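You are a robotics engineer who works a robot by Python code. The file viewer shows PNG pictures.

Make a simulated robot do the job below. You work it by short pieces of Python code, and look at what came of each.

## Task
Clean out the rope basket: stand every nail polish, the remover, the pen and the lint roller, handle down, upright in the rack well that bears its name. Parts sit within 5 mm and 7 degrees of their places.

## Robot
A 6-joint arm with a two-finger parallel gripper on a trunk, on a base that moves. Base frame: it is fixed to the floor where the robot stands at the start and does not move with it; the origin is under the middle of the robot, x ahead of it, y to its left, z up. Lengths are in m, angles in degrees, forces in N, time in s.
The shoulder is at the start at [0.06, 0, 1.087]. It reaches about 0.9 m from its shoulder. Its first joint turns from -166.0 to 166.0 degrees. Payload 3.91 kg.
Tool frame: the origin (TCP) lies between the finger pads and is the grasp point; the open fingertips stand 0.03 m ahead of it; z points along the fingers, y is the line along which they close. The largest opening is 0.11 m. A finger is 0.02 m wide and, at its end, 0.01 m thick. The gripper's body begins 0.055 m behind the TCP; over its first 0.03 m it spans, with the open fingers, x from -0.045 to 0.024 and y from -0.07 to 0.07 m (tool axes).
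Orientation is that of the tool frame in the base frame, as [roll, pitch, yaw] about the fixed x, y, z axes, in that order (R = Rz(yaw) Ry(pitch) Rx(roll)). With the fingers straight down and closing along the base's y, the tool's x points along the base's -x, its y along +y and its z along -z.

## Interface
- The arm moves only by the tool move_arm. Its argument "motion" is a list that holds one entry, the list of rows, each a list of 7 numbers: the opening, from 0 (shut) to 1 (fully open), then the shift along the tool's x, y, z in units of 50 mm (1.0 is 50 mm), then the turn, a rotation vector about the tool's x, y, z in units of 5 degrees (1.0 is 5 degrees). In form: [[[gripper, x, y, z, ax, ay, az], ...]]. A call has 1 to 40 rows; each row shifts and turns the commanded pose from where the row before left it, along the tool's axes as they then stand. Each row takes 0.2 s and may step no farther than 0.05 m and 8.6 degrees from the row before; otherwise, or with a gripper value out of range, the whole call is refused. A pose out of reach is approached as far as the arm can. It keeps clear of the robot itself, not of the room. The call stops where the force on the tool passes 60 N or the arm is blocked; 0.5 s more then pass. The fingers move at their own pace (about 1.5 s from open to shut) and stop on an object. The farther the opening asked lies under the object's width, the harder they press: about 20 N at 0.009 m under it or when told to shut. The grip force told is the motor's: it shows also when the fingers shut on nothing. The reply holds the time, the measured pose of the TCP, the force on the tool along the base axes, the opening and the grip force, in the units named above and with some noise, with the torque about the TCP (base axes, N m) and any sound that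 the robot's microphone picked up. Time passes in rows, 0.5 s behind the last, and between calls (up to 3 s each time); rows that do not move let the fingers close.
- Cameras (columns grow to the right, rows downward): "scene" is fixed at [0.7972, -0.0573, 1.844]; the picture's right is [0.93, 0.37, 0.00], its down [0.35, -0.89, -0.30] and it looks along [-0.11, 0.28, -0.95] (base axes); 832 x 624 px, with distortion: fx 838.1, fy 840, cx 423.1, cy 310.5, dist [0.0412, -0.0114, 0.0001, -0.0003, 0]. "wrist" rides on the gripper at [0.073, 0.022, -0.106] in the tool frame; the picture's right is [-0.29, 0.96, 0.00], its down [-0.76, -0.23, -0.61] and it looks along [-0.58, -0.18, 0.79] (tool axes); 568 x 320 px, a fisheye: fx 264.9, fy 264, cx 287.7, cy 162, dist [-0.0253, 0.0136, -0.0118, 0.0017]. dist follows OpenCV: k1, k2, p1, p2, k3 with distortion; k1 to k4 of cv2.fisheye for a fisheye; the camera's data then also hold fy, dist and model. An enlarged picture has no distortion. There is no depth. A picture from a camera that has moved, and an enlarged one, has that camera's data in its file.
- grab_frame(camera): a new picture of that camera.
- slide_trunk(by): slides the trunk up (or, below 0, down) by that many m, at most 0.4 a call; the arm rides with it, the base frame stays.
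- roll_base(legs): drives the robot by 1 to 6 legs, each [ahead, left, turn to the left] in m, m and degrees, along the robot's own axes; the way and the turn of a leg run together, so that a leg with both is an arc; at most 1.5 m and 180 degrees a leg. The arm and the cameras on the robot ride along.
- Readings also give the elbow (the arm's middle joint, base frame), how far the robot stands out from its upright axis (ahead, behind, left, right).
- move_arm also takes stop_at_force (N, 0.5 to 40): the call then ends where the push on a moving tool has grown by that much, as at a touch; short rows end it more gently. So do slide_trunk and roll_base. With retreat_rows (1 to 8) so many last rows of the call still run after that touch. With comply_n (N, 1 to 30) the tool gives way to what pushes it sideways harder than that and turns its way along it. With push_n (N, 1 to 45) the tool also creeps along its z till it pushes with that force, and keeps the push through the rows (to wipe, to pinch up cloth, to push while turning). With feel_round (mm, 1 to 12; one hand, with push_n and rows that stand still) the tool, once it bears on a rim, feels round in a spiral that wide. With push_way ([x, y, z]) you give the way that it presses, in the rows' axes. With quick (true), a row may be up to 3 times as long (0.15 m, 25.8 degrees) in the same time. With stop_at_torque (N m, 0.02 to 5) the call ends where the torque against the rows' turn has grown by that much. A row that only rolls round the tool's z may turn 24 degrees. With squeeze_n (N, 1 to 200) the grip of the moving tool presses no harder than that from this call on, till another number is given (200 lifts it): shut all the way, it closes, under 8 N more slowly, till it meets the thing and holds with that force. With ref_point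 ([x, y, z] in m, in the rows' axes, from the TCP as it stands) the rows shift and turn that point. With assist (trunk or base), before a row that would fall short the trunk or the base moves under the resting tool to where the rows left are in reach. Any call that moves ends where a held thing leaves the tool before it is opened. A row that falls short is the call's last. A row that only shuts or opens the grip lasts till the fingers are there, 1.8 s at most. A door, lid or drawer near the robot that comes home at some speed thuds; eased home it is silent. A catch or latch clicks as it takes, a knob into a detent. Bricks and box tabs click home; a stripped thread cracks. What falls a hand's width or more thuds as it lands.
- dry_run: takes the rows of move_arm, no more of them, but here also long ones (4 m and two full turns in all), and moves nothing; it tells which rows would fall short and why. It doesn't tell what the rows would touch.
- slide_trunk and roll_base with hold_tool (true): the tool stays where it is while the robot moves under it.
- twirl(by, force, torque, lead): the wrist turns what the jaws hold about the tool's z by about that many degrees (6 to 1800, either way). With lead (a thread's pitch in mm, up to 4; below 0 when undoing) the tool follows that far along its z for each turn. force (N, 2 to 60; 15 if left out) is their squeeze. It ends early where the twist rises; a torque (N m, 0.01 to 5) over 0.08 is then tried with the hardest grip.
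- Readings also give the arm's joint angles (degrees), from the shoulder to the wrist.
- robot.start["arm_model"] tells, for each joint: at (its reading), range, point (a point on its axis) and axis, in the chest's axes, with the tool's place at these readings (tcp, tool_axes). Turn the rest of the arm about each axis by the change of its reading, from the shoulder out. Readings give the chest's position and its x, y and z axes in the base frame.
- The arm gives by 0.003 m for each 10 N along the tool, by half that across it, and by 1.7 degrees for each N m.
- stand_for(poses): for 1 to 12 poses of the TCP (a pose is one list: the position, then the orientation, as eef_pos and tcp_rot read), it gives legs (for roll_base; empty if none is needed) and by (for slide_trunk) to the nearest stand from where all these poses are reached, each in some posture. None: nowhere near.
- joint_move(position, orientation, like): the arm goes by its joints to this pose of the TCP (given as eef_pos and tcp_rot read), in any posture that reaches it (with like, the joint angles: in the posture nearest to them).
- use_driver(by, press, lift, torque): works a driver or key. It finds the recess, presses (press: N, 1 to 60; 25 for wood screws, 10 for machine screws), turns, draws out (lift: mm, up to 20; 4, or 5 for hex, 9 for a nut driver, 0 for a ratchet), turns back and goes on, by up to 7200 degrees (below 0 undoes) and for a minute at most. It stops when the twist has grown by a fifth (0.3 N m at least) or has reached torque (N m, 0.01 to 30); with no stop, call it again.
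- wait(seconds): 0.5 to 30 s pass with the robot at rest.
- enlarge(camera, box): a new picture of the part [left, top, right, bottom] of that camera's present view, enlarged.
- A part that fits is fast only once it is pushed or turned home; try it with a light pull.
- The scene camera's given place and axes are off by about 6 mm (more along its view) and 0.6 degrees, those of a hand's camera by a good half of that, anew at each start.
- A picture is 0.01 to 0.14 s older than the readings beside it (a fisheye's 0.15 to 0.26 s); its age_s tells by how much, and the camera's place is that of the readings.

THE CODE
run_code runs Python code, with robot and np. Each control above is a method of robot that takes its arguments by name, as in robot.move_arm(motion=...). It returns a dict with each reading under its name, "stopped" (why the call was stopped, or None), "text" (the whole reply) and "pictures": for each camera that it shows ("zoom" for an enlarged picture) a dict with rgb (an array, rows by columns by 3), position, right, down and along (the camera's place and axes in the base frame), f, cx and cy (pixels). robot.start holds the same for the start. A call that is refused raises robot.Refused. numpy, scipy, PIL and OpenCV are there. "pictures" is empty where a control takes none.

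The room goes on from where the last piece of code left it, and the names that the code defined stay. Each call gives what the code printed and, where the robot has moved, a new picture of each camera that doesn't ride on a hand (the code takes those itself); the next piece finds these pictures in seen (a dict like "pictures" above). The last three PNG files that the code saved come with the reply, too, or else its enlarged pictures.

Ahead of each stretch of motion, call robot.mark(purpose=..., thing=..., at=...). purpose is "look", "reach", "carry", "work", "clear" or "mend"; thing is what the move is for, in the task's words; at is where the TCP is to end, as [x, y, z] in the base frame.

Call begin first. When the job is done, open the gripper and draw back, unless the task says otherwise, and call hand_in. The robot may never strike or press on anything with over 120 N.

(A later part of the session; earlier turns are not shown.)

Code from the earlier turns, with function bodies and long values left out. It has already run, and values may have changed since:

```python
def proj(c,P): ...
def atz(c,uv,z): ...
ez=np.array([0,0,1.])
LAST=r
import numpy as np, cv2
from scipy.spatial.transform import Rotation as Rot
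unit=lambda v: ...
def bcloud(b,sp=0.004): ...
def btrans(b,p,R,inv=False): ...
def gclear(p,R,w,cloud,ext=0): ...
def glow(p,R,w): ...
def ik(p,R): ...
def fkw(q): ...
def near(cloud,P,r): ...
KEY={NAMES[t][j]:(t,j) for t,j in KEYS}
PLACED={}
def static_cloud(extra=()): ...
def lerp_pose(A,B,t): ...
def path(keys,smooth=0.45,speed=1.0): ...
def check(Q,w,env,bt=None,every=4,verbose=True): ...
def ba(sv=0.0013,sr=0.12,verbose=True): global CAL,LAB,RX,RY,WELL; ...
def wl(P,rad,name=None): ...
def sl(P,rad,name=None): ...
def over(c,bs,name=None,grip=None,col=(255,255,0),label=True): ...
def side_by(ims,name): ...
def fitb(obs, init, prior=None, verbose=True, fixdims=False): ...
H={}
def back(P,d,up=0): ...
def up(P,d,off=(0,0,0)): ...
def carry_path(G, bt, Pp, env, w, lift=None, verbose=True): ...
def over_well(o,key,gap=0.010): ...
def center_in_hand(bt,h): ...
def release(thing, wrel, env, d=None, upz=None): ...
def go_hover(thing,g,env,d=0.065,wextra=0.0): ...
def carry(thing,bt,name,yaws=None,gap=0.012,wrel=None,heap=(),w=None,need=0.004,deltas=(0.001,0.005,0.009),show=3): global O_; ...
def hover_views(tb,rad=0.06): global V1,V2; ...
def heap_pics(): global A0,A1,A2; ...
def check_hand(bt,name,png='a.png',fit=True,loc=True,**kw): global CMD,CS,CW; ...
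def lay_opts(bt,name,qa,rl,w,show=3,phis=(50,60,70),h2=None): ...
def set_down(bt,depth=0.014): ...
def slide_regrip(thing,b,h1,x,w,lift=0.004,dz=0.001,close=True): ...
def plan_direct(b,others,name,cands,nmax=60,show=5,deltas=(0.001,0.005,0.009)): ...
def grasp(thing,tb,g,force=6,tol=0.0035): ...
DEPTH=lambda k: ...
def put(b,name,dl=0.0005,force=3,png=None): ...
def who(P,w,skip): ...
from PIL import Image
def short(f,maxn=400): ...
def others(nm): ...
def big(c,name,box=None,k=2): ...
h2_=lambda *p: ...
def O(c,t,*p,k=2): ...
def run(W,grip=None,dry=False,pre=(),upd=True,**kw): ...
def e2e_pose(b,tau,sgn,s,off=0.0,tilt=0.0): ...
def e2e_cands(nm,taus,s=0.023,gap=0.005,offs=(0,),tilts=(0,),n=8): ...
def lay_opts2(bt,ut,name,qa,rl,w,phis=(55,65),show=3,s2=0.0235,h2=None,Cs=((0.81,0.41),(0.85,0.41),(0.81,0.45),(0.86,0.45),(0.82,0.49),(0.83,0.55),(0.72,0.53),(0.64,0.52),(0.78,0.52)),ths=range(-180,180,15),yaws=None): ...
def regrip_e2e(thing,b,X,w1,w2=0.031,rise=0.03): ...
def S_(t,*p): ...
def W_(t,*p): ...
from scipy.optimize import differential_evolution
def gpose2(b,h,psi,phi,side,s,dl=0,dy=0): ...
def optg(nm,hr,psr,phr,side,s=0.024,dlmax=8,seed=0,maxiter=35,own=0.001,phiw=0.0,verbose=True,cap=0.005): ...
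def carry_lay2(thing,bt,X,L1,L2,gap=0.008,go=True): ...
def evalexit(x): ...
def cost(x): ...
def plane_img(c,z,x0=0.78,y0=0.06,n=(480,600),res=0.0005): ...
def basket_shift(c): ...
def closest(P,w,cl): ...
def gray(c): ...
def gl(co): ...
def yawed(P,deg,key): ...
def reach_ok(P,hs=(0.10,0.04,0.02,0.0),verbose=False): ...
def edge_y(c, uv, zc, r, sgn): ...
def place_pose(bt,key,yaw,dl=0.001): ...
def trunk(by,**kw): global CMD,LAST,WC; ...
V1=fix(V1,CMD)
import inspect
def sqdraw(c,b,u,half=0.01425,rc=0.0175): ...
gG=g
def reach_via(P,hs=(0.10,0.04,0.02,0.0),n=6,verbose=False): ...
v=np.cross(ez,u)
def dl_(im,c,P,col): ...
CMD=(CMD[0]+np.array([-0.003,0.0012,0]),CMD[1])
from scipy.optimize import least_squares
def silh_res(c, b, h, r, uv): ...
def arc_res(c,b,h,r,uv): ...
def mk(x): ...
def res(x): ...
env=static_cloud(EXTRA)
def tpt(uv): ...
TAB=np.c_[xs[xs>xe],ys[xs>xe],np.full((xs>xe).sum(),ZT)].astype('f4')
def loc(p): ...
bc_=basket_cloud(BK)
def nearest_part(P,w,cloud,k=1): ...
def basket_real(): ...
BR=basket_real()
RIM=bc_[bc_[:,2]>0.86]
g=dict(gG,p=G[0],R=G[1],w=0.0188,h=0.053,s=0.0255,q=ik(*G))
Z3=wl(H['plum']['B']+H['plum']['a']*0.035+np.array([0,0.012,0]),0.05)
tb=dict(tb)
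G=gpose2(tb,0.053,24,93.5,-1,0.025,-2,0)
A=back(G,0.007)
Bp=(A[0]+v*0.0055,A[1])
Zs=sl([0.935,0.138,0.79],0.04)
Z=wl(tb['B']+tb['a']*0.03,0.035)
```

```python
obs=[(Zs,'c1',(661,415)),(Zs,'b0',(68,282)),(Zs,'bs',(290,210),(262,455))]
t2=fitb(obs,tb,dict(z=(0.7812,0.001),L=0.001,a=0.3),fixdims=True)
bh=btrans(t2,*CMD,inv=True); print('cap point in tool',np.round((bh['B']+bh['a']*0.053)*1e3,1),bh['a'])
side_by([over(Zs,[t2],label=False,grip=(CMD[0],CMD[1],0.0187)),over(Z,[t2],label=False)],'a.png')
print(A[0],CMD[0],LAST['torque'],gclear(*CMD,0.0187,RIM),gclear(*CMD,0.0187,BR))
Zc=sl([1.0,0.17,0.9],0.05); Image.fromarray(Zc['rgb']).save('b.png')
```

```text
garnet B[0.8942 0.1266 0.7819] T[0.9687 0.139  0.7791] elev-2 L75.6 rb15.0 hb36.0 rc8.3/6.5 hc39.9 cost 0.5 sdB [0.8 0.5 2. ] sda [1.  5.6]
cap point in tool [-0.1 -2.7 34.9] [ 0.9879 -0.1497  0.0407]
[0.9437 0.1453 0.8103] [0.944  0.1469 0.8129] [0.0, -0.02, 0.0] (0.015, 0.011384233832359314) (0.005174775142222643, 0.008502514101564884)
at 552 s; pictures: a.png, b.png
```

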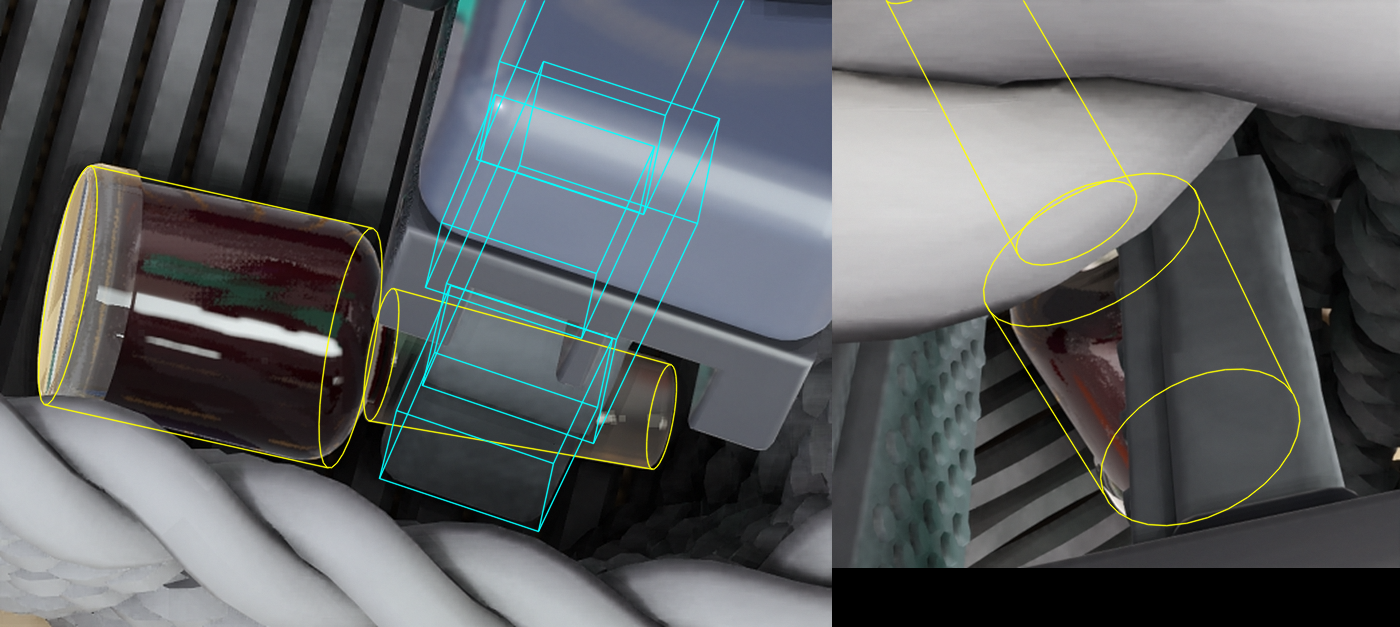

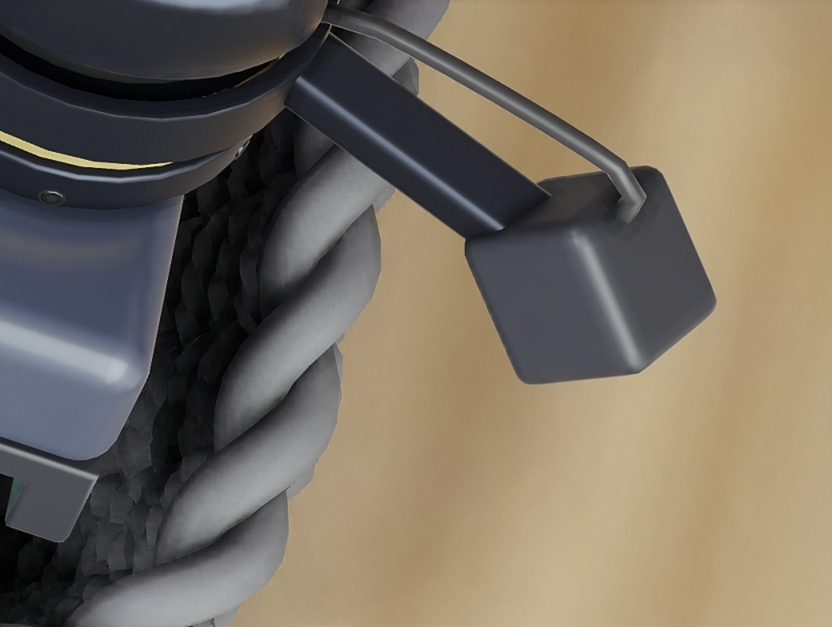

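```python
t2=dict(t2); Mn=t2['B']+t2['a']*0.038; a_=t2['a'].copy(); a_[2]=-0.01; t2['a']=unit(a_); Mn[2]=0.7806; t2['B']=Mn-t2['a']*0.038
H['garnet']=t2; oc=bcloud(t2).astype('f4')
def ev(x,s=0.0255):
    h,psi,phi,dl,dy,w=x; P=gpose2(t2,h,psi,phi,-1,s,dl,dy); q=ik(*P)
    if q is None or abs(q[5])>170: return None
    return P,q,gclear(*P,w,BR)[0]-0.001,gclear(*P,w,RIM)[1],min(gclear(*back(P,d),w,oc)[0] for d in(0,0.004)),glow(*P,w)[0]-0.765
def cost(x):
    e=ev(x)
    if e is None: return 50
    m=np.minimum(np.array([e[2],e[3]-0.001,e[4]-0.0005,e[5]+0.001])*1e3,4); return -(m.min()+0.1*m.sum())
r=differential_evolution(cost,[(0.052,0.056),(16,26),(92,94),(-8,8),(-0.003,0.003),(0.02,0.028)],maxiter=30,popsize=8,seed=1,polish=False)
e=ev(r.x); print(np.round(r.x,4),np.round(e[1]),np.round(np.array(e[2:])*1e3,1))
G3=e[0]; print('move in tool',np.round(CMD[1].T@(G3[0]-CMD[0])*1e3,1),np.round(np.degrees(Rot.from_matrix(CMD[1].T@G3[1]).as_rotvec()),1))
```

```text
[ 0.0531 23.4794 92.1555 -5.0143  0.0004  0.0213] [  -4.   82.   35.  -27.   62. -169.] [1.7 4.4 2.2 2.7]
move in tool [-0.5 -1.8  9. ] [ 0.6  1.2 -3. ]
at 552 s; pictures: none, as the robot has not moved
```

```python
G3=gpose2(t2,0.0535,23.5,92.7,-1,0.0252,-5,0.0003)
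run([back(G3,0.009),back(G3,0.005),G3],0.0219/0.11,stop_at_force=4)
left=(G3[0]-CMD[0])@CMD[1][:,2]; print('left',left)
if left<0.0022:
    run([CMD],0.0)
    print(LAST['width'],LAST['gripper_force'])
bt=center_in_hand(btrans(t2,*CMD,inv=True),0.0535); print(bt['B'],bt['a'],bt['B']+bt['a']*0.0535)
Zs=sl([0.935,0.138,0.79],0.04); Z=wl(tb['B']+tb['a']*0.03,0.035); b=btrans(bt,*CMD)
side_by([over(Zs,[b],label=False,grip=(CMD[0],CMD[1],LAST['width'])),over(Z,[b],label=False)],'a.png')
```

```text
t 552.8 stop: None | p [0.9437, 0.1457, 0.8047] F [-0.2, 2.0, 3.6] w 0.0219 gf 0.2 q [-4, 81, 36, -27, 61, -168] cz 1.0841
    dev mm [-0.5  0.4  1. ] deg [-0.3  -0.07 -0.21]
left 0.0
t 553.7 stop: None | p [0.9441, 0.1444, 0.8042] F [0.1, 0.5, 3.4] w 0.0149 gf 20.0 q [-4, 81, 36, -27, 61, -169] cz 1.084
    mean force: [0.26, 0.64, 2.24]
    dev mm [-0.5 -0.9  1.1] deg [-0.17  0.05  0.08]
0.0149 20.0
[-0.0532  0.      0.0231] [0.9989 0.     0.0467] [0.0002 0.     0.0256]
at 554 s; pictures: scene, a.png
```

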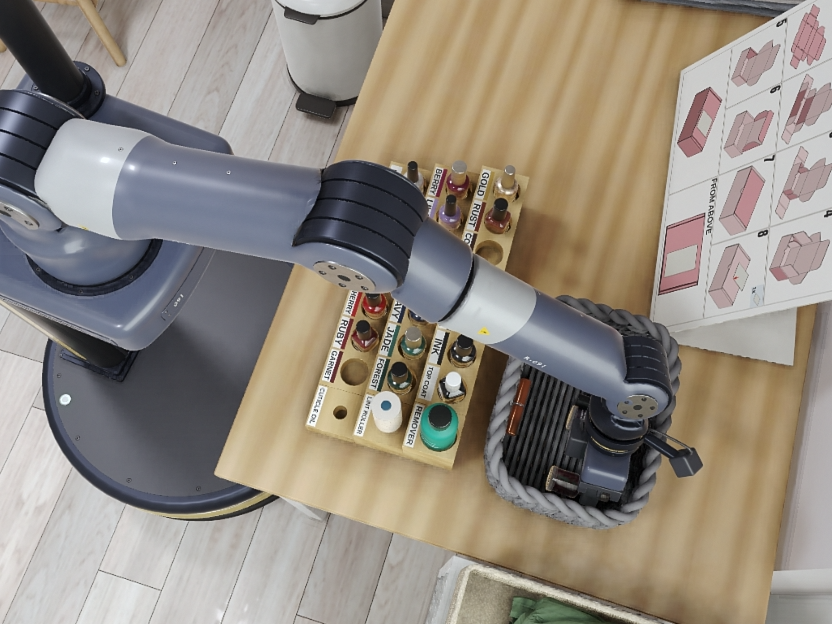

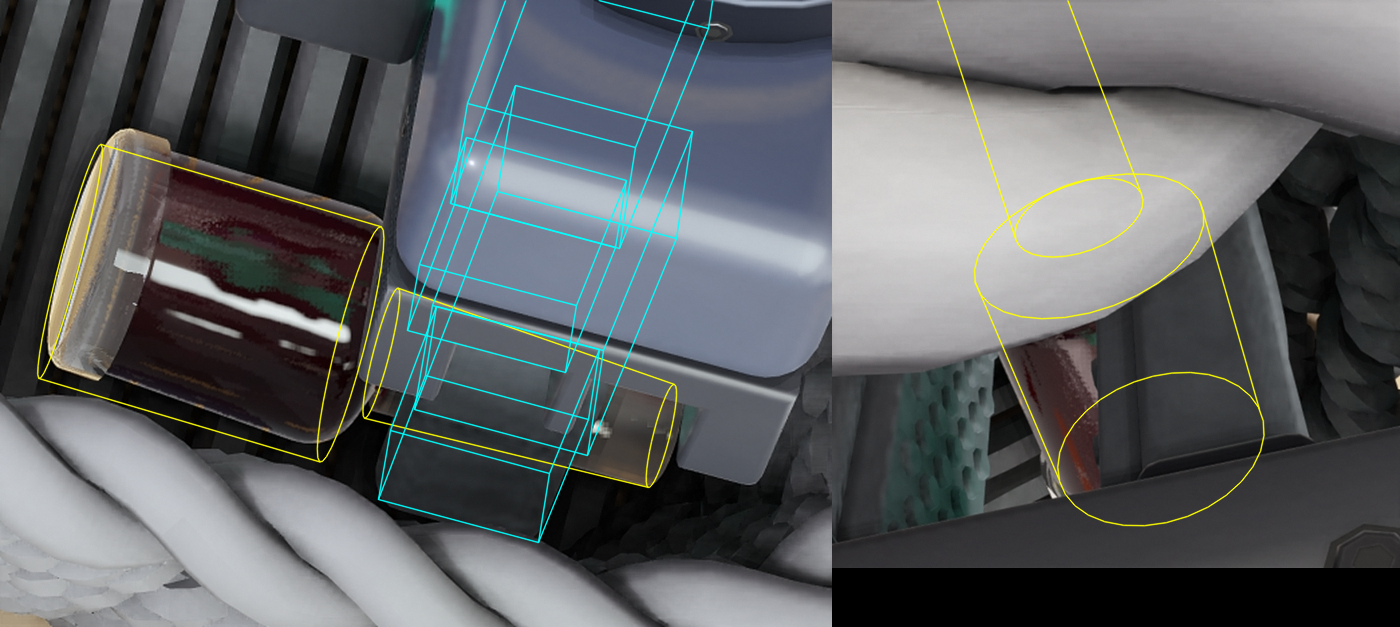

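```python
def mkb(x):
    a=np.array([np.cos(x[2]),x[3],np.sin(x[2])]); a=unit(a); M=np.array([x[0],0,x[1]])
    return btrans(dict(bt,a=a,B=M-a*0.0535),*CMD)
def pt_res(c,P,uv): return (np.array(proj(c,P)).ravel()-np.array(uv))/8.0*1e-3
def res(x):
    b=mkb(x); off=np.array([x[4],x[5],0]); bs=dict(b,B=b['B']+off)
    r=[silh_res(Zs,bs,0,0.015,(190,152)),silh_res(Zs,bs,0,0.015,(340,198)),silh_res(Zs,bs,0,0.015,(130,385)),silh_res(Zs,bs,0,0.015,(290,438)),silh_res(Zs,bs,0,0.0068,(620,481))]
    r+=list(pt_res(Zs,bs['B'],(88,247)))+[pt_res(Zs,bs['B']+bs['a']*0.0756,(664,437))[0]]
    r+=[silh_res(Z,b,0,0.015,(168,350)),silh_res(Z,b,0,0.015,(205,450))]
    r+=[x[3]/0.015*5e-4,x[4]*0.7,x[5]*0.7]
    return np.array(r)*1e3
s_=least_squares(res,[0,0.025,0.05,0,0,0],x_scale=[0.001,0.001,0.02,0.01,0.001,0.001]); print(np.round(s_.x,4),np.degrees(s_.x[2]),np.round(s_.fun,2))
b=mkb(s_.x); print(b['B'],b['B']+b['a']*b['L'])
side_by([over(Zs,[b],label=False),over(Z,[b],label=False)],'a.png')
bt2=btrans(b,*CMD,inv=True)
for yaw in (30,35,40,45,50):
  for dl in (0.001,0.004):
    P=place_pose(bt2,KEY['GARNET'],yaw,dl); print(yaw,dl,np.round(np.array(gclear(*P,0.023,near(env,P[0],0.35)))*1e3,1),np.round(gclear(*P,0.023,TAB)[1]*1e3,1),nearest_part(P,0.023,env)[:2])
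```

```text
[ 0.0012  0.0249  0.1276 -0.0076 -0.      0.0003] 7.310112223548909 [-0.16  0.35 -0.14 -0.25 -0.   -0.17 -0.44  0.31 -0.29  0.12 -0.25 -0.01  0.18]
[0.8946 0.1316 0.7843] [0.9699 0.1362 0.7804]
30 0.001 [10.2  7.4] 3.7 (array([0.588, 0.075, 0.793], dtype=float32), array([-25.4,  62.7, -50.3]))
30 0.004 [10.6  7.9] 6.6 (array([0.588, 0.075, 0.793], dtype=float32), array([-28.4,  62.7, -50.6]))
35 0.001 [ 8.5 -0.2] 2.8 (array([0.588, 0.075, 0.793], dtype=float32), array([-24.8,  56.2, -55.4]))
35 0.004 [9.  2.8] 5.6 (array([0.588, 0.075, 0.793], dtype=float32), array([-27.8,  56.3, -55.8]))
40 0.001 [ 7.  -0.7] 0.9 (array([0.588, 0.075, 0.793], dtype=float32), array([-24.3,  49.4, -60. ]))
40 0.004 [7.6 2.3] 3.9 (array([0.588, 0.075, 0.793], dtype=float32), array([-27.3,  49.4, -60.3]))
45 0.001 [ 6.  -1.2] -0.5 (array([0.588, 0.075, 0.793], dtype=float32), array([-23.8,  42.1, -63.9]))
45 0.004 [6.7 1.8] 2.3 (array([0.588, 0.075, 0.793], dtype=float32), array([-26.8,  42.2, -64.3]))
50 0.001 [ 5.8 -1.5] -2.9 (array([0.588, 0.075, 0.793], dtype=float32), array([-23.5,  34.6, -67.2]))
50 0.004 [6.5 1.5] -0.2 (array([0.588, 0.075, 0.793], dtype=float32), array([-26.5,  34.6, -67.6]))
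at 554 s; pictures: a.png
```

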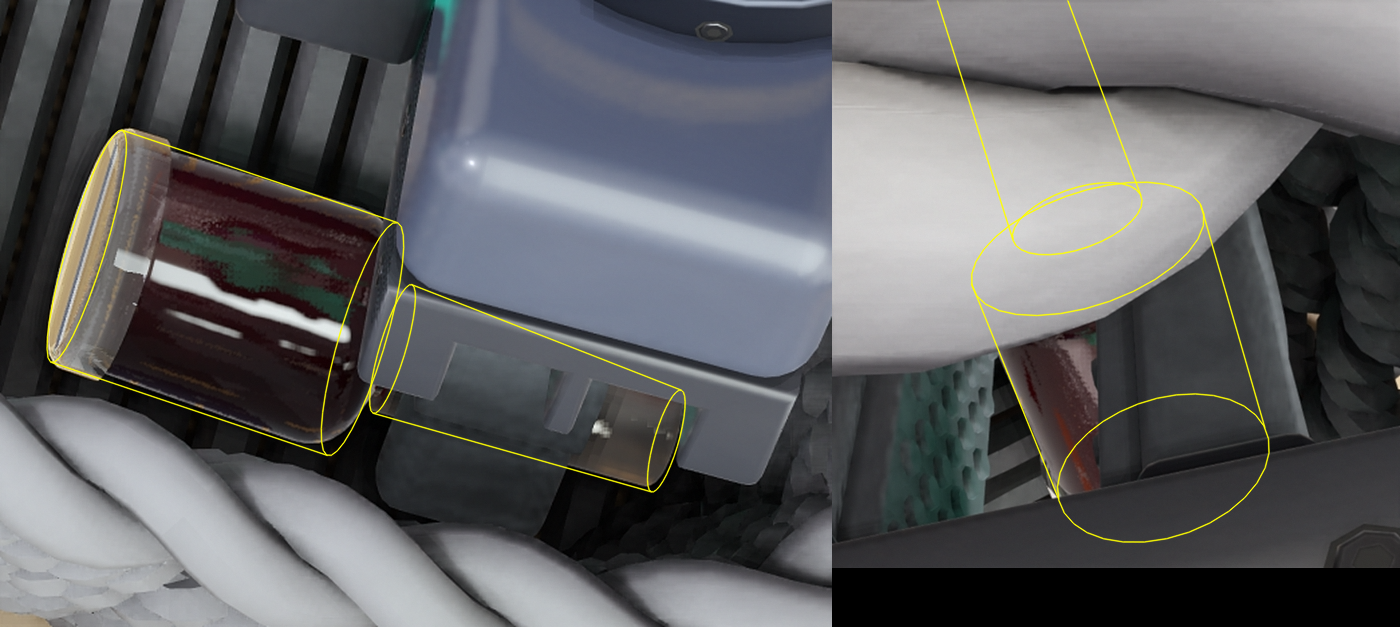

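```python
def leaned(bt,deg):
    Q=Rot.from_rotvec([0,np.radians(deg),0]).as_matrix(); return dict(bt,a=Q@bt['a'])
bt=bt2; bp=leaned(bt,4.3); print(bp['a'])
H.pop('garnet')
P=place_pose(bp,KEY['GARNET'],45,0.0015); print(np.round(np.array(gclear(*P,0.023,near(env,P[0],0.35)))*1e3,1),np.round(gclear(*P,0.023,TAB)[1]*1e3,1),reach_via(P))
r=carry('nail polish GARNET',bp,'GARNET',gap=0.010,yaws=(43,47),deltas=(0.001,0.005),heap=list(H.values()))
print(r)
if r: b=check_hand(bt,'GARNET',fit=False)
```

```text
[ 0.9986 -0.0076  0.0525]
[4.8 5.6] 14.2 True
yaw45 dl5 df5.9 db9.1 wd0.25 q[46, 87, 107, 88, 93, -13] sc6.7
yaw45 dl1 df4.9 db5.1 wd0.25 q[46, 87, 107, 88, 93, -14] sc4.8
Traceback (most recent call last):
  File "code272", line 7, in <module>
    r=carry('nail polish GARNET',bp,'GARNET',gap=0.010,yaws=(43,47),deltas=(0.001,0.005),heap=list(H.values()))
TypeError: 'NoneType' object is not subscriptable
at 554 s; pictures: scene
```

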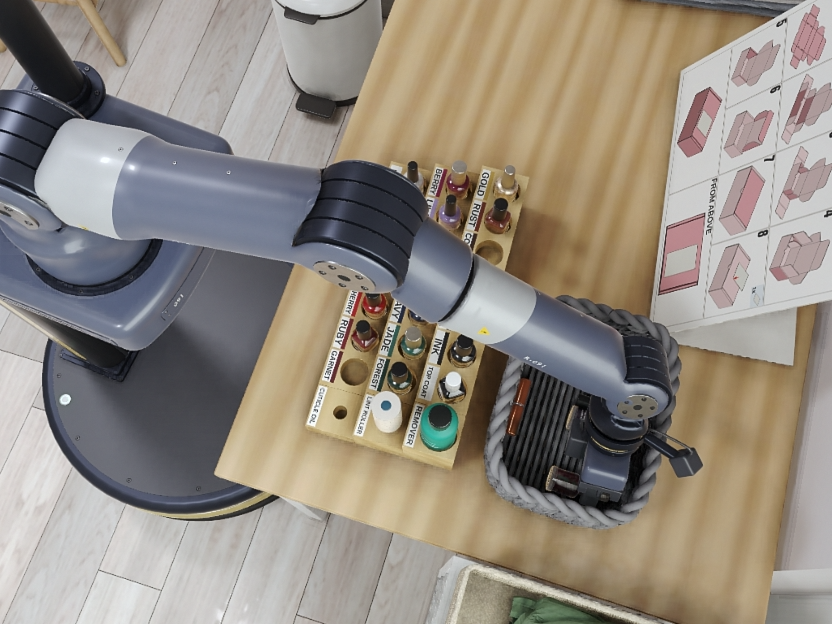

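```python
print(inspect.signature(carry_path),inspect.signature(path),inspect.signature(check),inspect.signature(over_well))
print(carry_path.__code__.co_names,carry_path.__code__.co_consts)
def rollz(P,deg): return (P[0],P[1]@Rot.from_rotvec([0,0,np.radians(deg)]).as_matrix())
L1=back(CMD,0.04); L2=back(CMD,0.13); L2=(L2[0]+ez*0.015,L2[1])
for d in (-15,0,15):
    q=ik(*rollz(L2,d)); print(d,None if q is None else np.round(q))
print(ik(*CMD),ik(*L1))
```

```text
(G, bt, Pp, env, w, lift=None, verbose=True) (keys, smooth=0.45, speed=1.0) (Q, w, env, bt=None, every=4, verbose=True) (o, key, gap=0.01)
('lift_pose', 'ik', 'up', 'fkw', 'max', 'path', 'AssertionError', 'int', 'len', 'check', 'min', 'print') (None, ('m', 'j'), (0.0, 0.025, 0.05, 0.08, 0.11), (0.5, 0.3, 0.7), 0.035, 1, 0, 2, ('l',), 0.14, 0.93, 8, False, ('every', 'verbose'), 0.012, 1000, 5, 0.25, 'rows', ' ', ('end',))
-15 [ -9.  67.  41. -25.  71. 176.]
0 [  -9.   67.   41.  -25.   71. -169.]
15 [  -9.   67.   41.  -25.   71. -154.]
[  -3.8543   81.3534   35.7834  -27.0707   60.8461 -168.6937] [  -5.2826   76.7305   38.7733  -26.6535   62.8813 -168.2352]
at 554 s; pictures: none, as the robot has not moved
```

```python
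def carry_to(thing,bt,Pp,pre,w,heap=(),go=True,tail=(0.006,0.01,0.012,0.012),at=None):
    """pre: list of first way poses (lift); Pp: end pose before the slow tail"""
    env_=static_cloud(list(heap)); best=None; L=pre[-1]; Pu=up(Pp,0.04)
    qa,qb=ik(*L),ik(*Pu)
    for mode in ('j','m'):
      for hv in (0.0,0.025,0.05,0.08):
        for t in (0.5,0.35,0.65):
            F=fkw(qa+(qb-qa)*t); pm=L[0]+(Pu[0]-L[0])*t if mode=='m' else F[0]
            Pm=(np.r_[pm[:2],max(L[0][2],Pu[0][2],0.93)+hv],F[1])
            if ik(*Pm) is None: continue
            try: W,Q=path([CMD]+[p_+('l',) for p_ in pre]+[Pm+('j',),Pu+('j',),Pp+('l',)],smooth=0.35)
            except Exception as e: continue
            wr,bad=check(Q[int(len(Q)*0.14):int(len(Q)*0.93)],w,env_,bt,8,verbose=False)
            sc=min(min(wr),0.012)*1e3-bad*5-len(W)*0.25
            if best is None or sc>best[0]: best=(sc,W,Q,hv,mode,t)
    sc,W,Q,hv,mode,t=best
    print('rows',len(W),hv,mode,t,end=' '); wr,bad=check(Q,w,env_,bt)
    if go and min(wr)>-0.001 and run(W,dry=True):
        robot.mark(purpose='carry',thing=thing,at=list(map(float,at if at is not None else Pp[0])))
        run(W+[up(Pp,-d) for d in tail]); return True
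    return False
P=place_pose(bp,KEY['GARNET'],45,0.0015)
Pp=up(P,0.018-0.0015+0.010+0.012)
L1=back(CMD,0.04); L1=(L1[0]+np.array([-0.004,0.003,0]),L1[1]); L2=back(CMD,0.13); L2=rollz((L2[0]+np.array([-0.01,0,0.015]),L2[1]),14)
r=carry_to('nail polish GARNET',bt,Pp,[L1,L2],0.016,heap=list(H.values()),at=P[0])
print(r)
if r: b=check_hand(bt,'GARNET',fit=False)
```

```text
rows 41 0.08 j 0.35 clear finger 8.3@0.00 body -0.3@0.63 held 3.6@0.29 arm 38.2@1.00 badq 0
dry 41 every row is in reach
t 562.9 stop: None | p [0.6056, 0.1515, 0.8803] F [-0.4, 0.1, -0.8] w 0.0146 gf 19.6 q [45, 78, 114, 89, 93, -12] cz 1.085
    dev mm [ 1.6  1.8 -1.5] deg [-0.05 -0.19 -0.05]
t 564.3 stop: None | p [0.6037, 0.1508, 0.8553] F [-0.1, -0.9, -1.1] w 0.0146 gf 20.0 q [45, 82, 111, 89, 93, -13] cz 1.085
    dev mm [0.2 1.2 1.5] deg [-0.19  0.16 -0.01]
True
labels 3 cost 0.5 hand-cmd [-1.  -0.6 -0.5] hand-meas [-1.1 -1.2 -1.2] sd [0.4 1.5 0.9]
foot off well [-1.  -0.2 10.1] lean 4.5
at 564 s; pictures: scene, a.png
```

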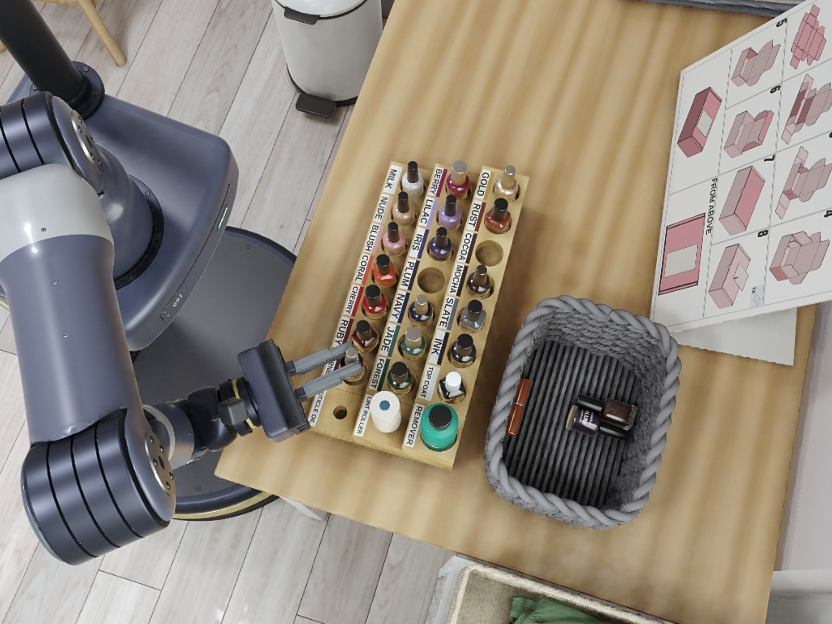

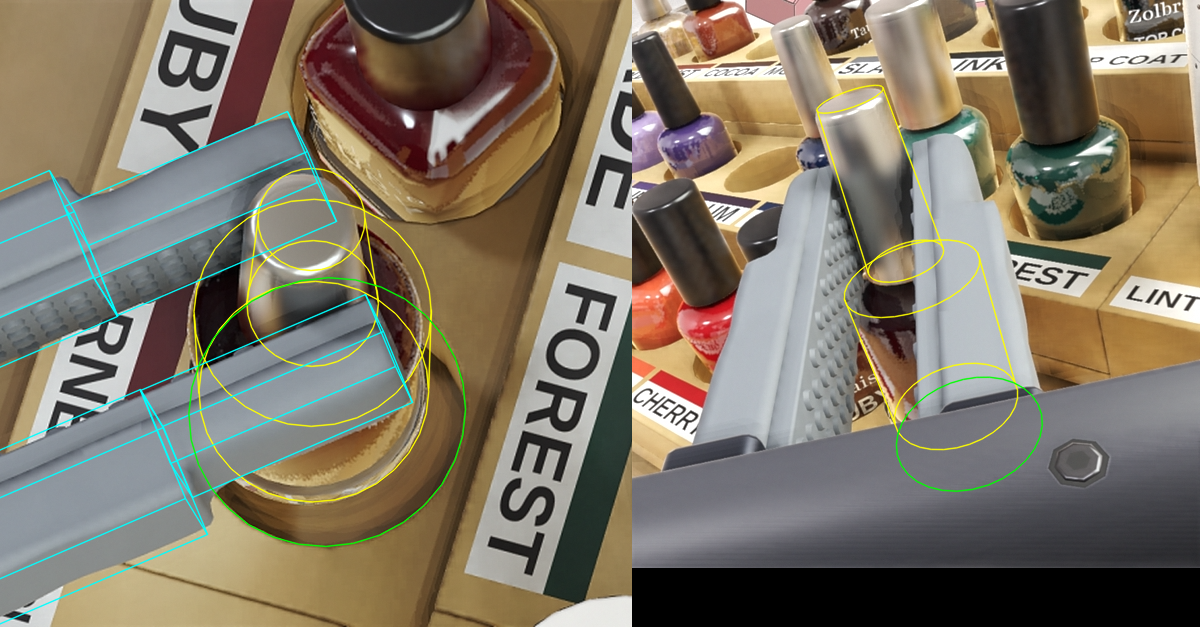

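```python
bq=btrans(bp,*CMD); bq['B']=bq['B']+np.array([-0.0005,0,0])
ok,_=put(bq,'GARNET',dl=0.0015,png='a.png'); print(ok)
Zr=sl([0.70,0.135,0.88],0.07); Image.fromarray(over(Zr,[PLACED[k] for k in PLACED if k in('REMOVER','ROLLER','TOPCOAT','FOREST','INK')] if isinstance(PLACED,dict) else [],label=False)).save('b.png')
heap_pics; print(type(PLACED), list(PLACED)[:3])
```

```text
t 566.2 stop: None | p [0.6026, 0.1495, 0.8279] F [0.1, 0.5, -0.8] w 0.0146 gf 20.0 q [45, 87, 107, 88, 93, -14] cz 1.0851
    dev mm [-1.  -0.6  0.5] deg [ 0.01 -0.26  0.04]
foot [  0.   -0.  -16.5]
True
<class 'dict'> ['REMOVER', 'TOPCOAT', 'IRIS']
at 566 s; pictures: scene, a.png, b.png
```

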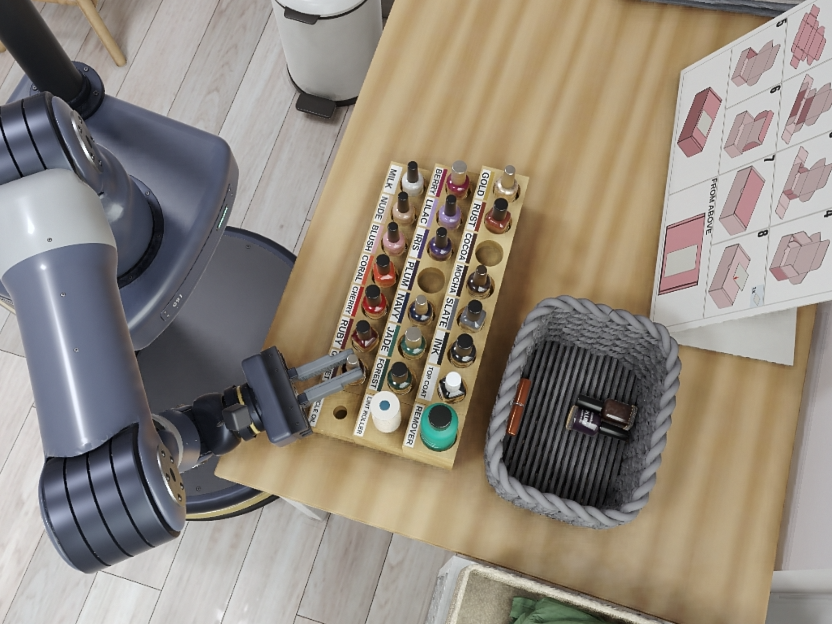

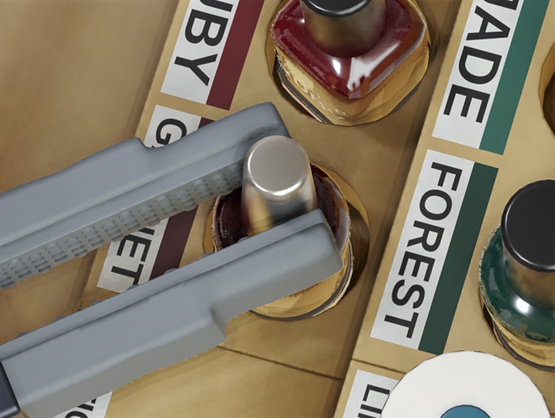

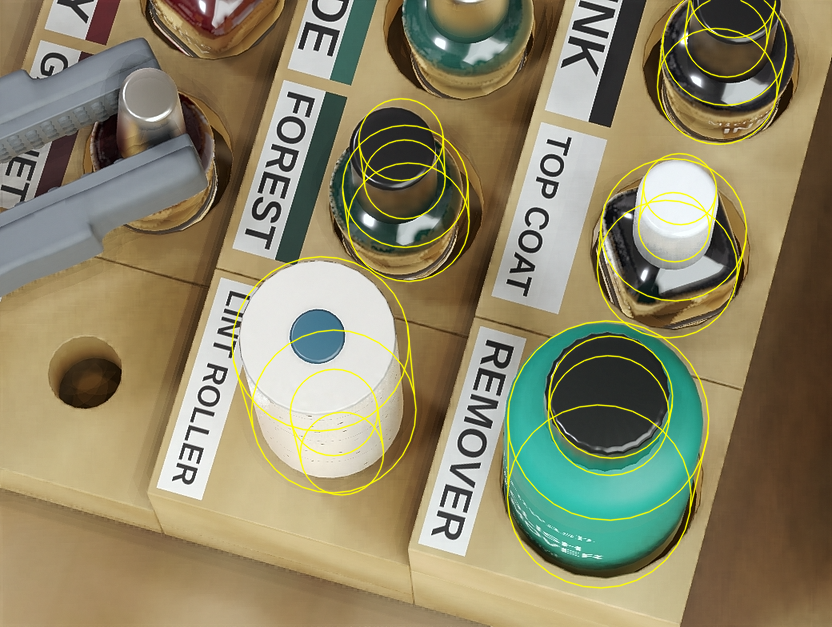

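```python
import types
src_ok=True
C2=sl([0.935,0.225,0.78],0.045)
Image.fromarray(over(C2,[H['plum'],H['cocoa']],label=False)).save('a.png')
tb=H['plum']; cc=bcloud(H['cocoa']).astype('f4'); RIM=bc_[bc_[:,2]>0.86]
for psi in (-22,22):
  for phi in (90,95):
    for side in (1,-1):
        G=gpose2(tb,0.015,psi,phi,side,0.0268,0,0); q=ik(*G)
        print(psi,phi,side,np.round(G[1][:,2],2),None if q is None else np.round(q),'cocoa',np.round(gclear(*G,0.035,cc)[0]*1e3,1),'wall',np.round(np.array(gclear(*G,0.035,BR))*1e3,1),'rim',round(gclear(*G,0.035,RIM)[1]*1e3,1),'floor',round((glow(*G,0.035)[0]-0.765)*1e3,1))
```

```text
-22 90 1 [-0.03  0.37 -0.93] [  5.  80.  38.  23.  68. -18.] cocoa -3.6 wall [15.   7.2] rim 4.9 floor 1.6
-22 90 -1 [-0.03  0.37 -0.93] [  5.  80.  38.  23.  68. 162.] cocoa -3.6 wall [15.  -8.6] rim -10.6 floor 1.6
-22 95 1 [ 0.05  0.38 -0.92] [  5.  77.  45.  26.  59. -21.] cocoa -4.0 wall [15.   0.8] rim -2.1 floor 1.1
-22 95 -1 [ 0.05  0.38 -0.92] [  5.  77.  45.  26.  59. 159.] cocoa -4.0 wall [15.  -3.6] rim -6.0 floor 1.1
22 90 1 [ 0.01 -0.37 -0.93] [-11.  80.  38. -24.  67.  18.] cocoa -4.7 wall [15.  -6.5] rim -5.4 floor 1.6
22 90 -1 [ 0.01 -0.37 -0.93] [ -11.   80.   38.  -24.   67. -162.] cocoa -4.7 wall [15.   1.1] rim 1.5 floor 1.6
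22 95 1 [ 0.09 -0.37 -0.92] [-11.  77.  46. -26.  59.  21.] cocoa -4.8 wall [ 15.  -11.9] rim -11.8 floor 1.1
22 95 -1 [ 0.09 -0.37 -0.92] [ -11.   77.   46.  -26.   59. -159.] cocoa -4.8 wall [15.   1.6] rim 3.3 floor 1.1
at 566 s; pictures: a.png
```

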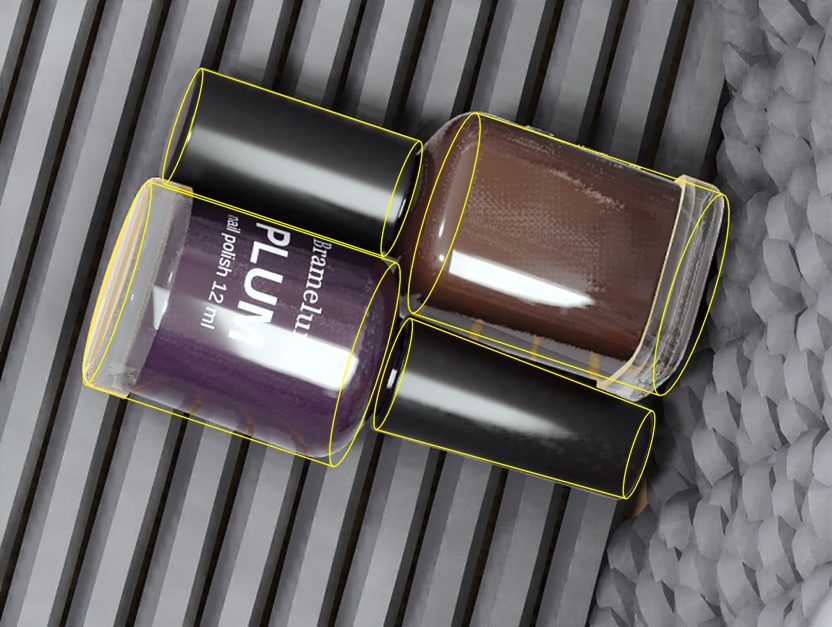

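```python
G=gpose2(tb,0.015,-22.5,87,1,0.0262,0,0)
g=dict(p=G[0],R=G[1],w=0.0355,h=0.015,r=0.015,s=0.0262,q=ik(*G),psi=-22.5,phi=87,side=1)
print('rim',gclear(*G,0.035,RIM),glow(*G,0.0355)[0]-0.765,np.round(g['q']))
bt=center_in_hand(btrans(tb,*G,True),0.015)
Xs=lay_opts(bt,'PLUM',g['q'],0.0153,0.035,phis=(45,50,55,60),show=6)
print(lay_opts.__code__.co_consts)
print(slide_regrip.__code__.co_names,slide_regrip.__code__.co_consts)
```

```text
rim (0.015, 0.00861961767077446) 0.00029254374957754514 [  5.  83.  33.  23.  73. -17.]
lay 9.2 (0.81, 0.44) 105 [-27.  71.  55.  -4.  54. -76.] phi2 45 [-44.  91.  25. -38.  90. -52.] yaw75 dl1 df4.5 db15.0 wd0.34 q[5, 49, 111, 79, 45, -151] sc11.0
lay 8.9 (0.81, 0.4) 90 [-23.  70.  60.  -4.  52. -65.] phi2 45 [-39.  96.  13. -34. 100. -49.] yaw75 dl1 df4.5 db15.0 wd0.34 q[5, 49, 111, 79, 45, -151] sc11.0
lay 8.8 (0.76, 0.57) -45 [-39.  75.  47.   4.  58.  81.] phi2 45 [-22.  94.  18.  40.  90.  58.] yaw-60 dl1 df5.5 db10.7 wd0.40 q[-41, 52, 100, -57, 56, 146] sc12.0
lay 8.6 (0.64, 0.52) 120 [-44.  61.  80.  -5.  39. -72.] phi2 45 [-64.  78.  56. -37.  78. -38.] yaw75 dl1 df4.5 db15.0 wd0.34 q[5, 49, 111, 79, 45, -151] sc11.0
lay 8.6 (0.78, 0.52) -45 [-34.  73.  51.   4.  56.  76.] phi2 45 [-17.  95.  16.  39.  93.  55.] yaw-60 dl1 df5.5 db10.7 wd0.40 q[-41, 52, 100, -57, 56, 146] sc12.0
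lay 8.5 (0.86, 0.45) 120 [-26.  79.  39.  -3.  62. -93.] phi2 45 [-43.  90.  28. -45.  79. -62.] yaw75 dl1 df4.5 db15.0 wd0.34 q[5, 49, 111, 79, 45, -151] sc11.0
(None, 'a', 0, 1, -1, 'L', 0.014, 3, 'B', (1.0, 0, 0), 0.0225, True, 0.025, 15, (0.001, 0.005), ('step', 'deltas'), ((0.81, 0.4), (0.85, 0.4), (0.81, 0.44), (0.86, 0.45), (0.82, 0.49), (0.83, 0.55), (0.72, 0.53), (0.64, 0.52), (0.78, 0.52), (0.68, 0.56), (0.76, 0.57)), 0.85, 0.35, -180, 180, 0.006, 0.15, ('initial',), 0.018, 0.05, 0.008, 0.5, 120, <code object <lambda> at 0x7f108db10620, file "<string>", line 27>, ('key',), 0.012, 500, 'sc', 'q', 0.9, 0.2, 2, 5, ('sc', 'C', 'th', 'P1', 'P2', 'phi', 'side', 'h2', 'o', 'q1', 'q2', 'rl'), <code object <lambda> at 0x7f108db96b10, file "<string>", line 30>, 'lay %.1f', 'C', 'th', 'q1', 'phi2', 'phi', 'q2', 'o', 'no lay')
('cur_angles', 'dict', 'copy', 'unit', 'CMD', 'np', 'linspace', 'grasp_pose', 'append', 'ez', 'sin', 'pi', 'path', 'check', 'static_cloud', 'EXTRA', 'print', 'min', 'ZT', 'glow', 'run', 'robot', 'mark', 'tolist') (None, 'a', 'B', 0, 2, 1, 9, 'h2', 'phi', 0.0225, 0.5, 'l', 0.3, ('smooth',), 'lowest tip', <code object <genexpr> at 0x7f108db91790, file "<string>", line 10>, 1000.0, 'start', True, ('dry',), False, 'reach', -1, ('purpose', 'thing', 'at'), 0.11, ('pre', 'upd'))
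at 566 s; pictures: none, as the robot has not moved
```

```python
release('nail polish GARNET',0.023,static_cloud())
go_hover('nail polish PLUM',g,static_cloud(list(H.values())),d=0.055)
V1=wl(tb['B']+tb['a']*0.03+v*0.008,0.045)
Zg=sl(WELL[KEY['GARNET']]+ez*0.025,0.045)
side_by([over(V1,[H['plum'],H['cocoa']],label=False),np.array(Image.fromarray(Zg['rgb']).resize((754,568)))],'a.png')
```

```text
draw back (0.02, 0.045) [ 3.8  4.3  5.2  7.1 15. ]
t 568.0 stop: None | p [0.5887, 0.1344, 0.8704] F [0.2, 0.8, 0.7] w 0.0228 gf 0.0 q [50, 79, 113, 84, 92, -12] cz 1.085
    dev mm [-0.5 -2.4 -1. ] deg [ 0.07 -0.16 -0.06]
rows 20 clear finger 12.3@0.19 body 7.3@1.00 held 15.0@0.00 arm 43.4@0.00 badq 0
dry 20 every row is in reach
t 572.9 stop: None | p [0.9155, 0.1796, 0.8561] F [-0.4, -0.7, 0.5] w 0.0357 gf 0.0 q [7, 78, 32, 22, 79, -17] cz 1.0849
    dev mm [-0.8 -4.2  1.1] deg [ 0.18 -0.03  0.06]
at 573 s; pictures: scene, a.png
```

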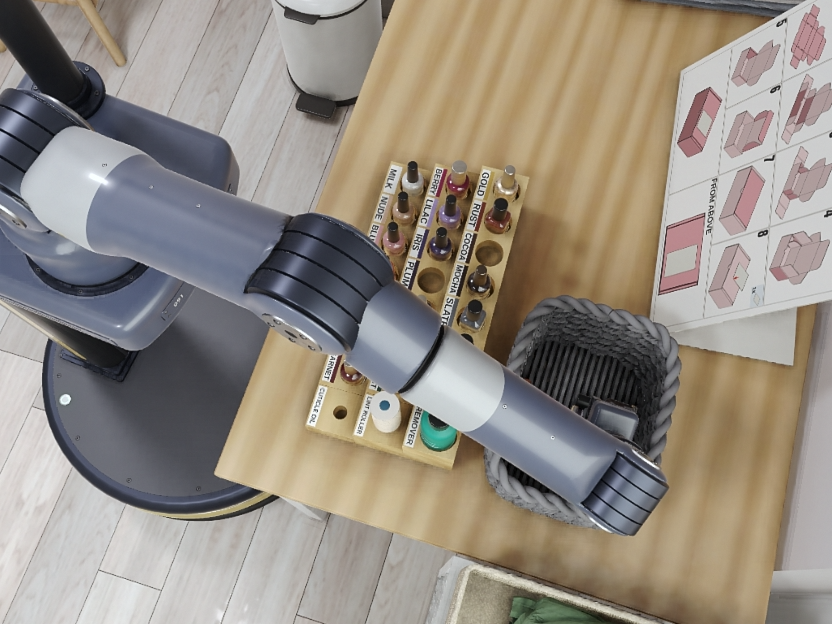

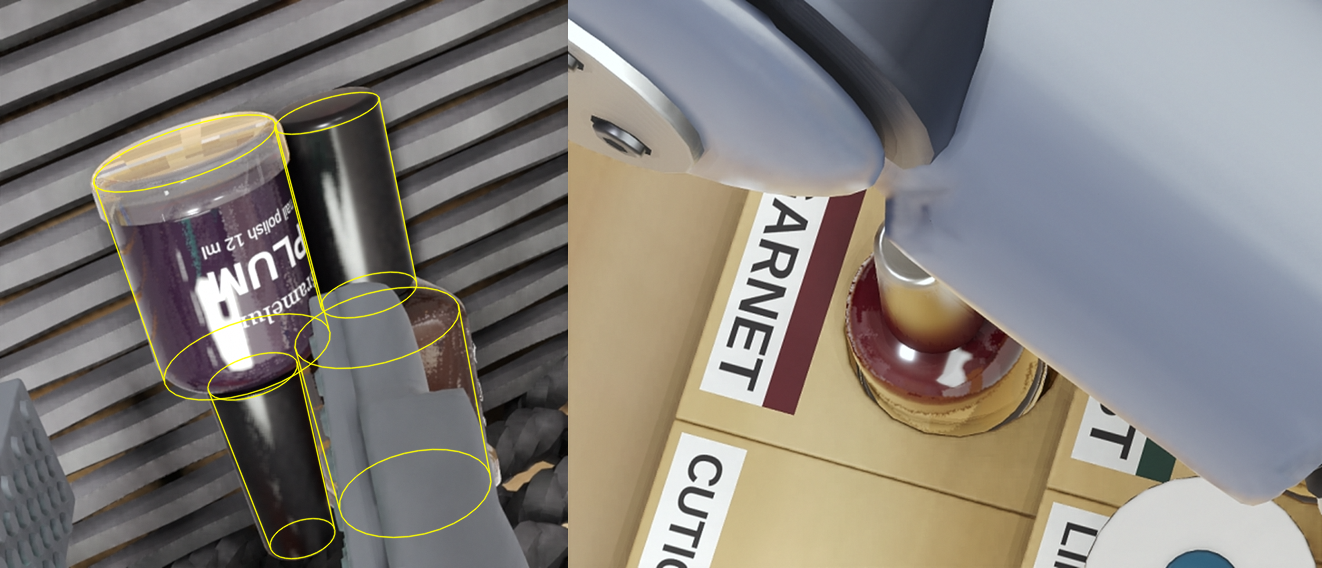

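```python
robot.mark(purpose='reach',thing='nail polish PLUM',at=G[0].tolist())
run([back(G,0.037),back(G,0.021)],0.0355/0.11)
V1=wl(tb['B']+tb['a']*0.025+v*0.004,0.04)
Image.fromarray(over(V1,[H['plum'],H['cocoa']],label=False)).resize((1136,1136)).save('a.png')
bh=btrans(tb,*CMD,inv=True); print(np.round((bh['B']+bh['a']*0.015)*1e3,1))
```

```text
t 573.7 stop: None | p [0.9136, 0.2013, 0.824] F [-0.1, 0.0, -0.2] w 0.0357 gf 0.0 q [5, 80, 34, 23, 75, -17] cz 1.0849
    dev mm [-0.1  4.6  0.4] deg [ 0.18  0.04 -0.01]
[ 0.1 -2.3 46.5]
at 574 s; pictures: scene, a.png
```

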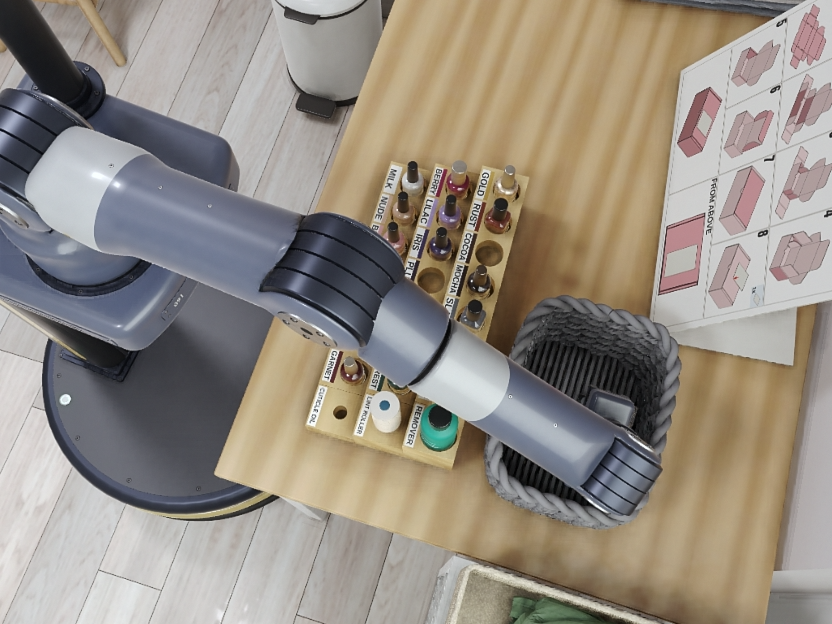

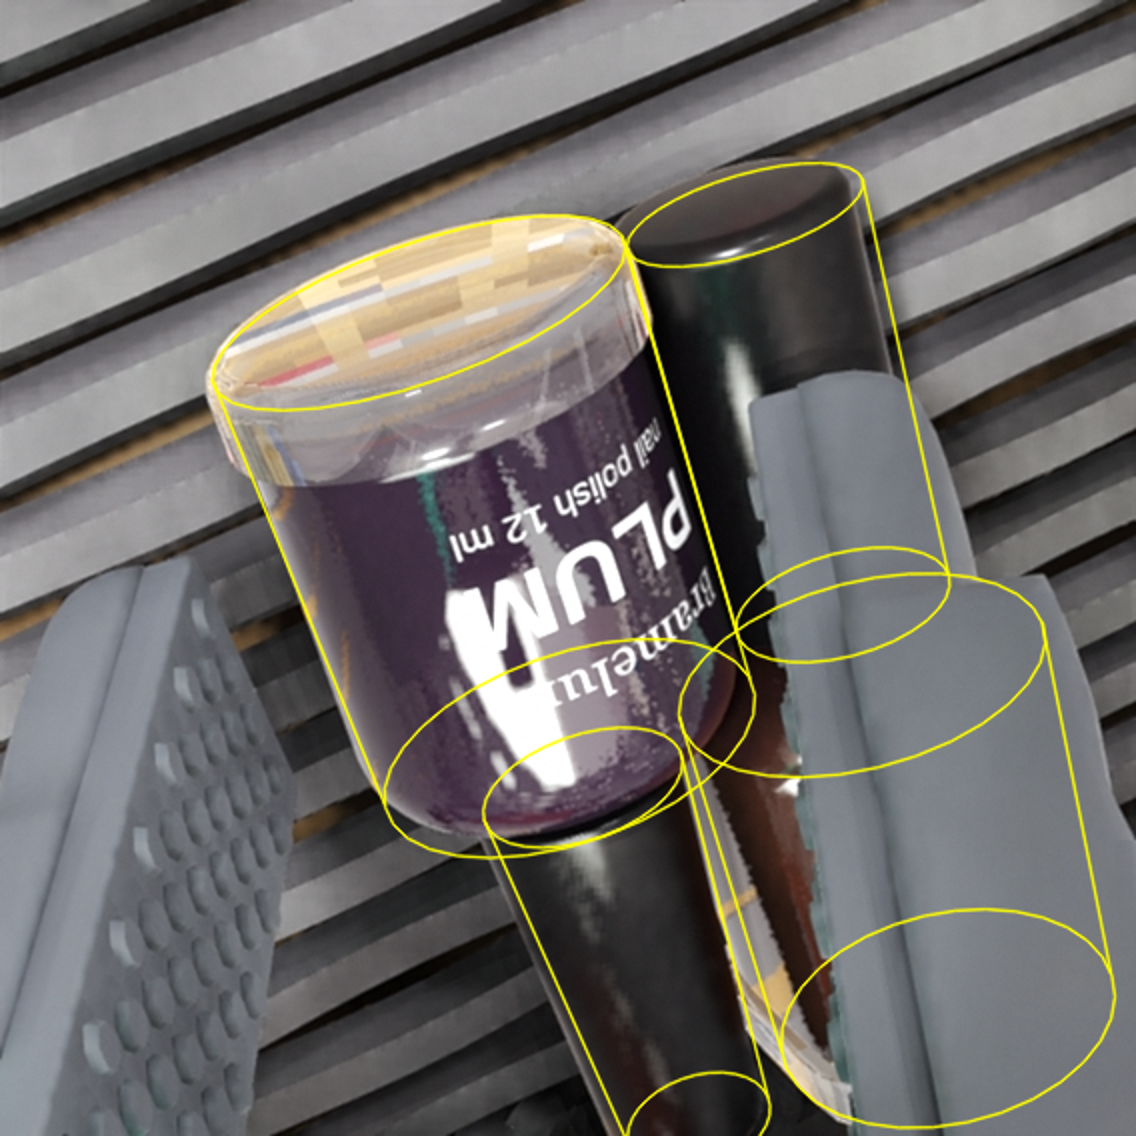

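```python
G_=(G[0]-G[1][:,1]*0.0003,G[1])
run([back(G_,0.014),back(G_,0.007),G_],0.0355/0.11,stop_at_force=4)
left=(G_[0]-CMD[0])@CMD[1][:,2]; print('left',left)
V1=wl(tb['B']+tb['a']*0.025+v*0.004,0.04)
Image.fromarray(over(V1,[H['plum'],H['cocoa']],label=False)).resize((1136,1136)).save('a.png')
bh=btrans(tb,*CMD,inv=True); print(np.round((bh['B']+bh['a']*0.015)*1e3,1))
```

```text
t 575.3 stop: stopped in row 3: the force on the tool changed by as much as was asked; the commanded pose now lies on the row's line, as far along as the tool got | p [0.9119, 0.2054, 0.8092] F [-0.4, -0.3, 0.5] w 0.0358 gf 0.6 q [5, 82, 33, 23, 74, -17] cz 1.0848
    stopped in row 3: the force on the tool changed by as much as was asked; the commanded pose now lies on the row's line, as far along as the tool got
   !! dev mm [0.3 0.8 4.2] deg [ 0.26 -0.04 -0.04]
left 0.003549387626772989
[ 0.1 -2.2 29.8]
at 575 s; pictures: scene, a.png
```

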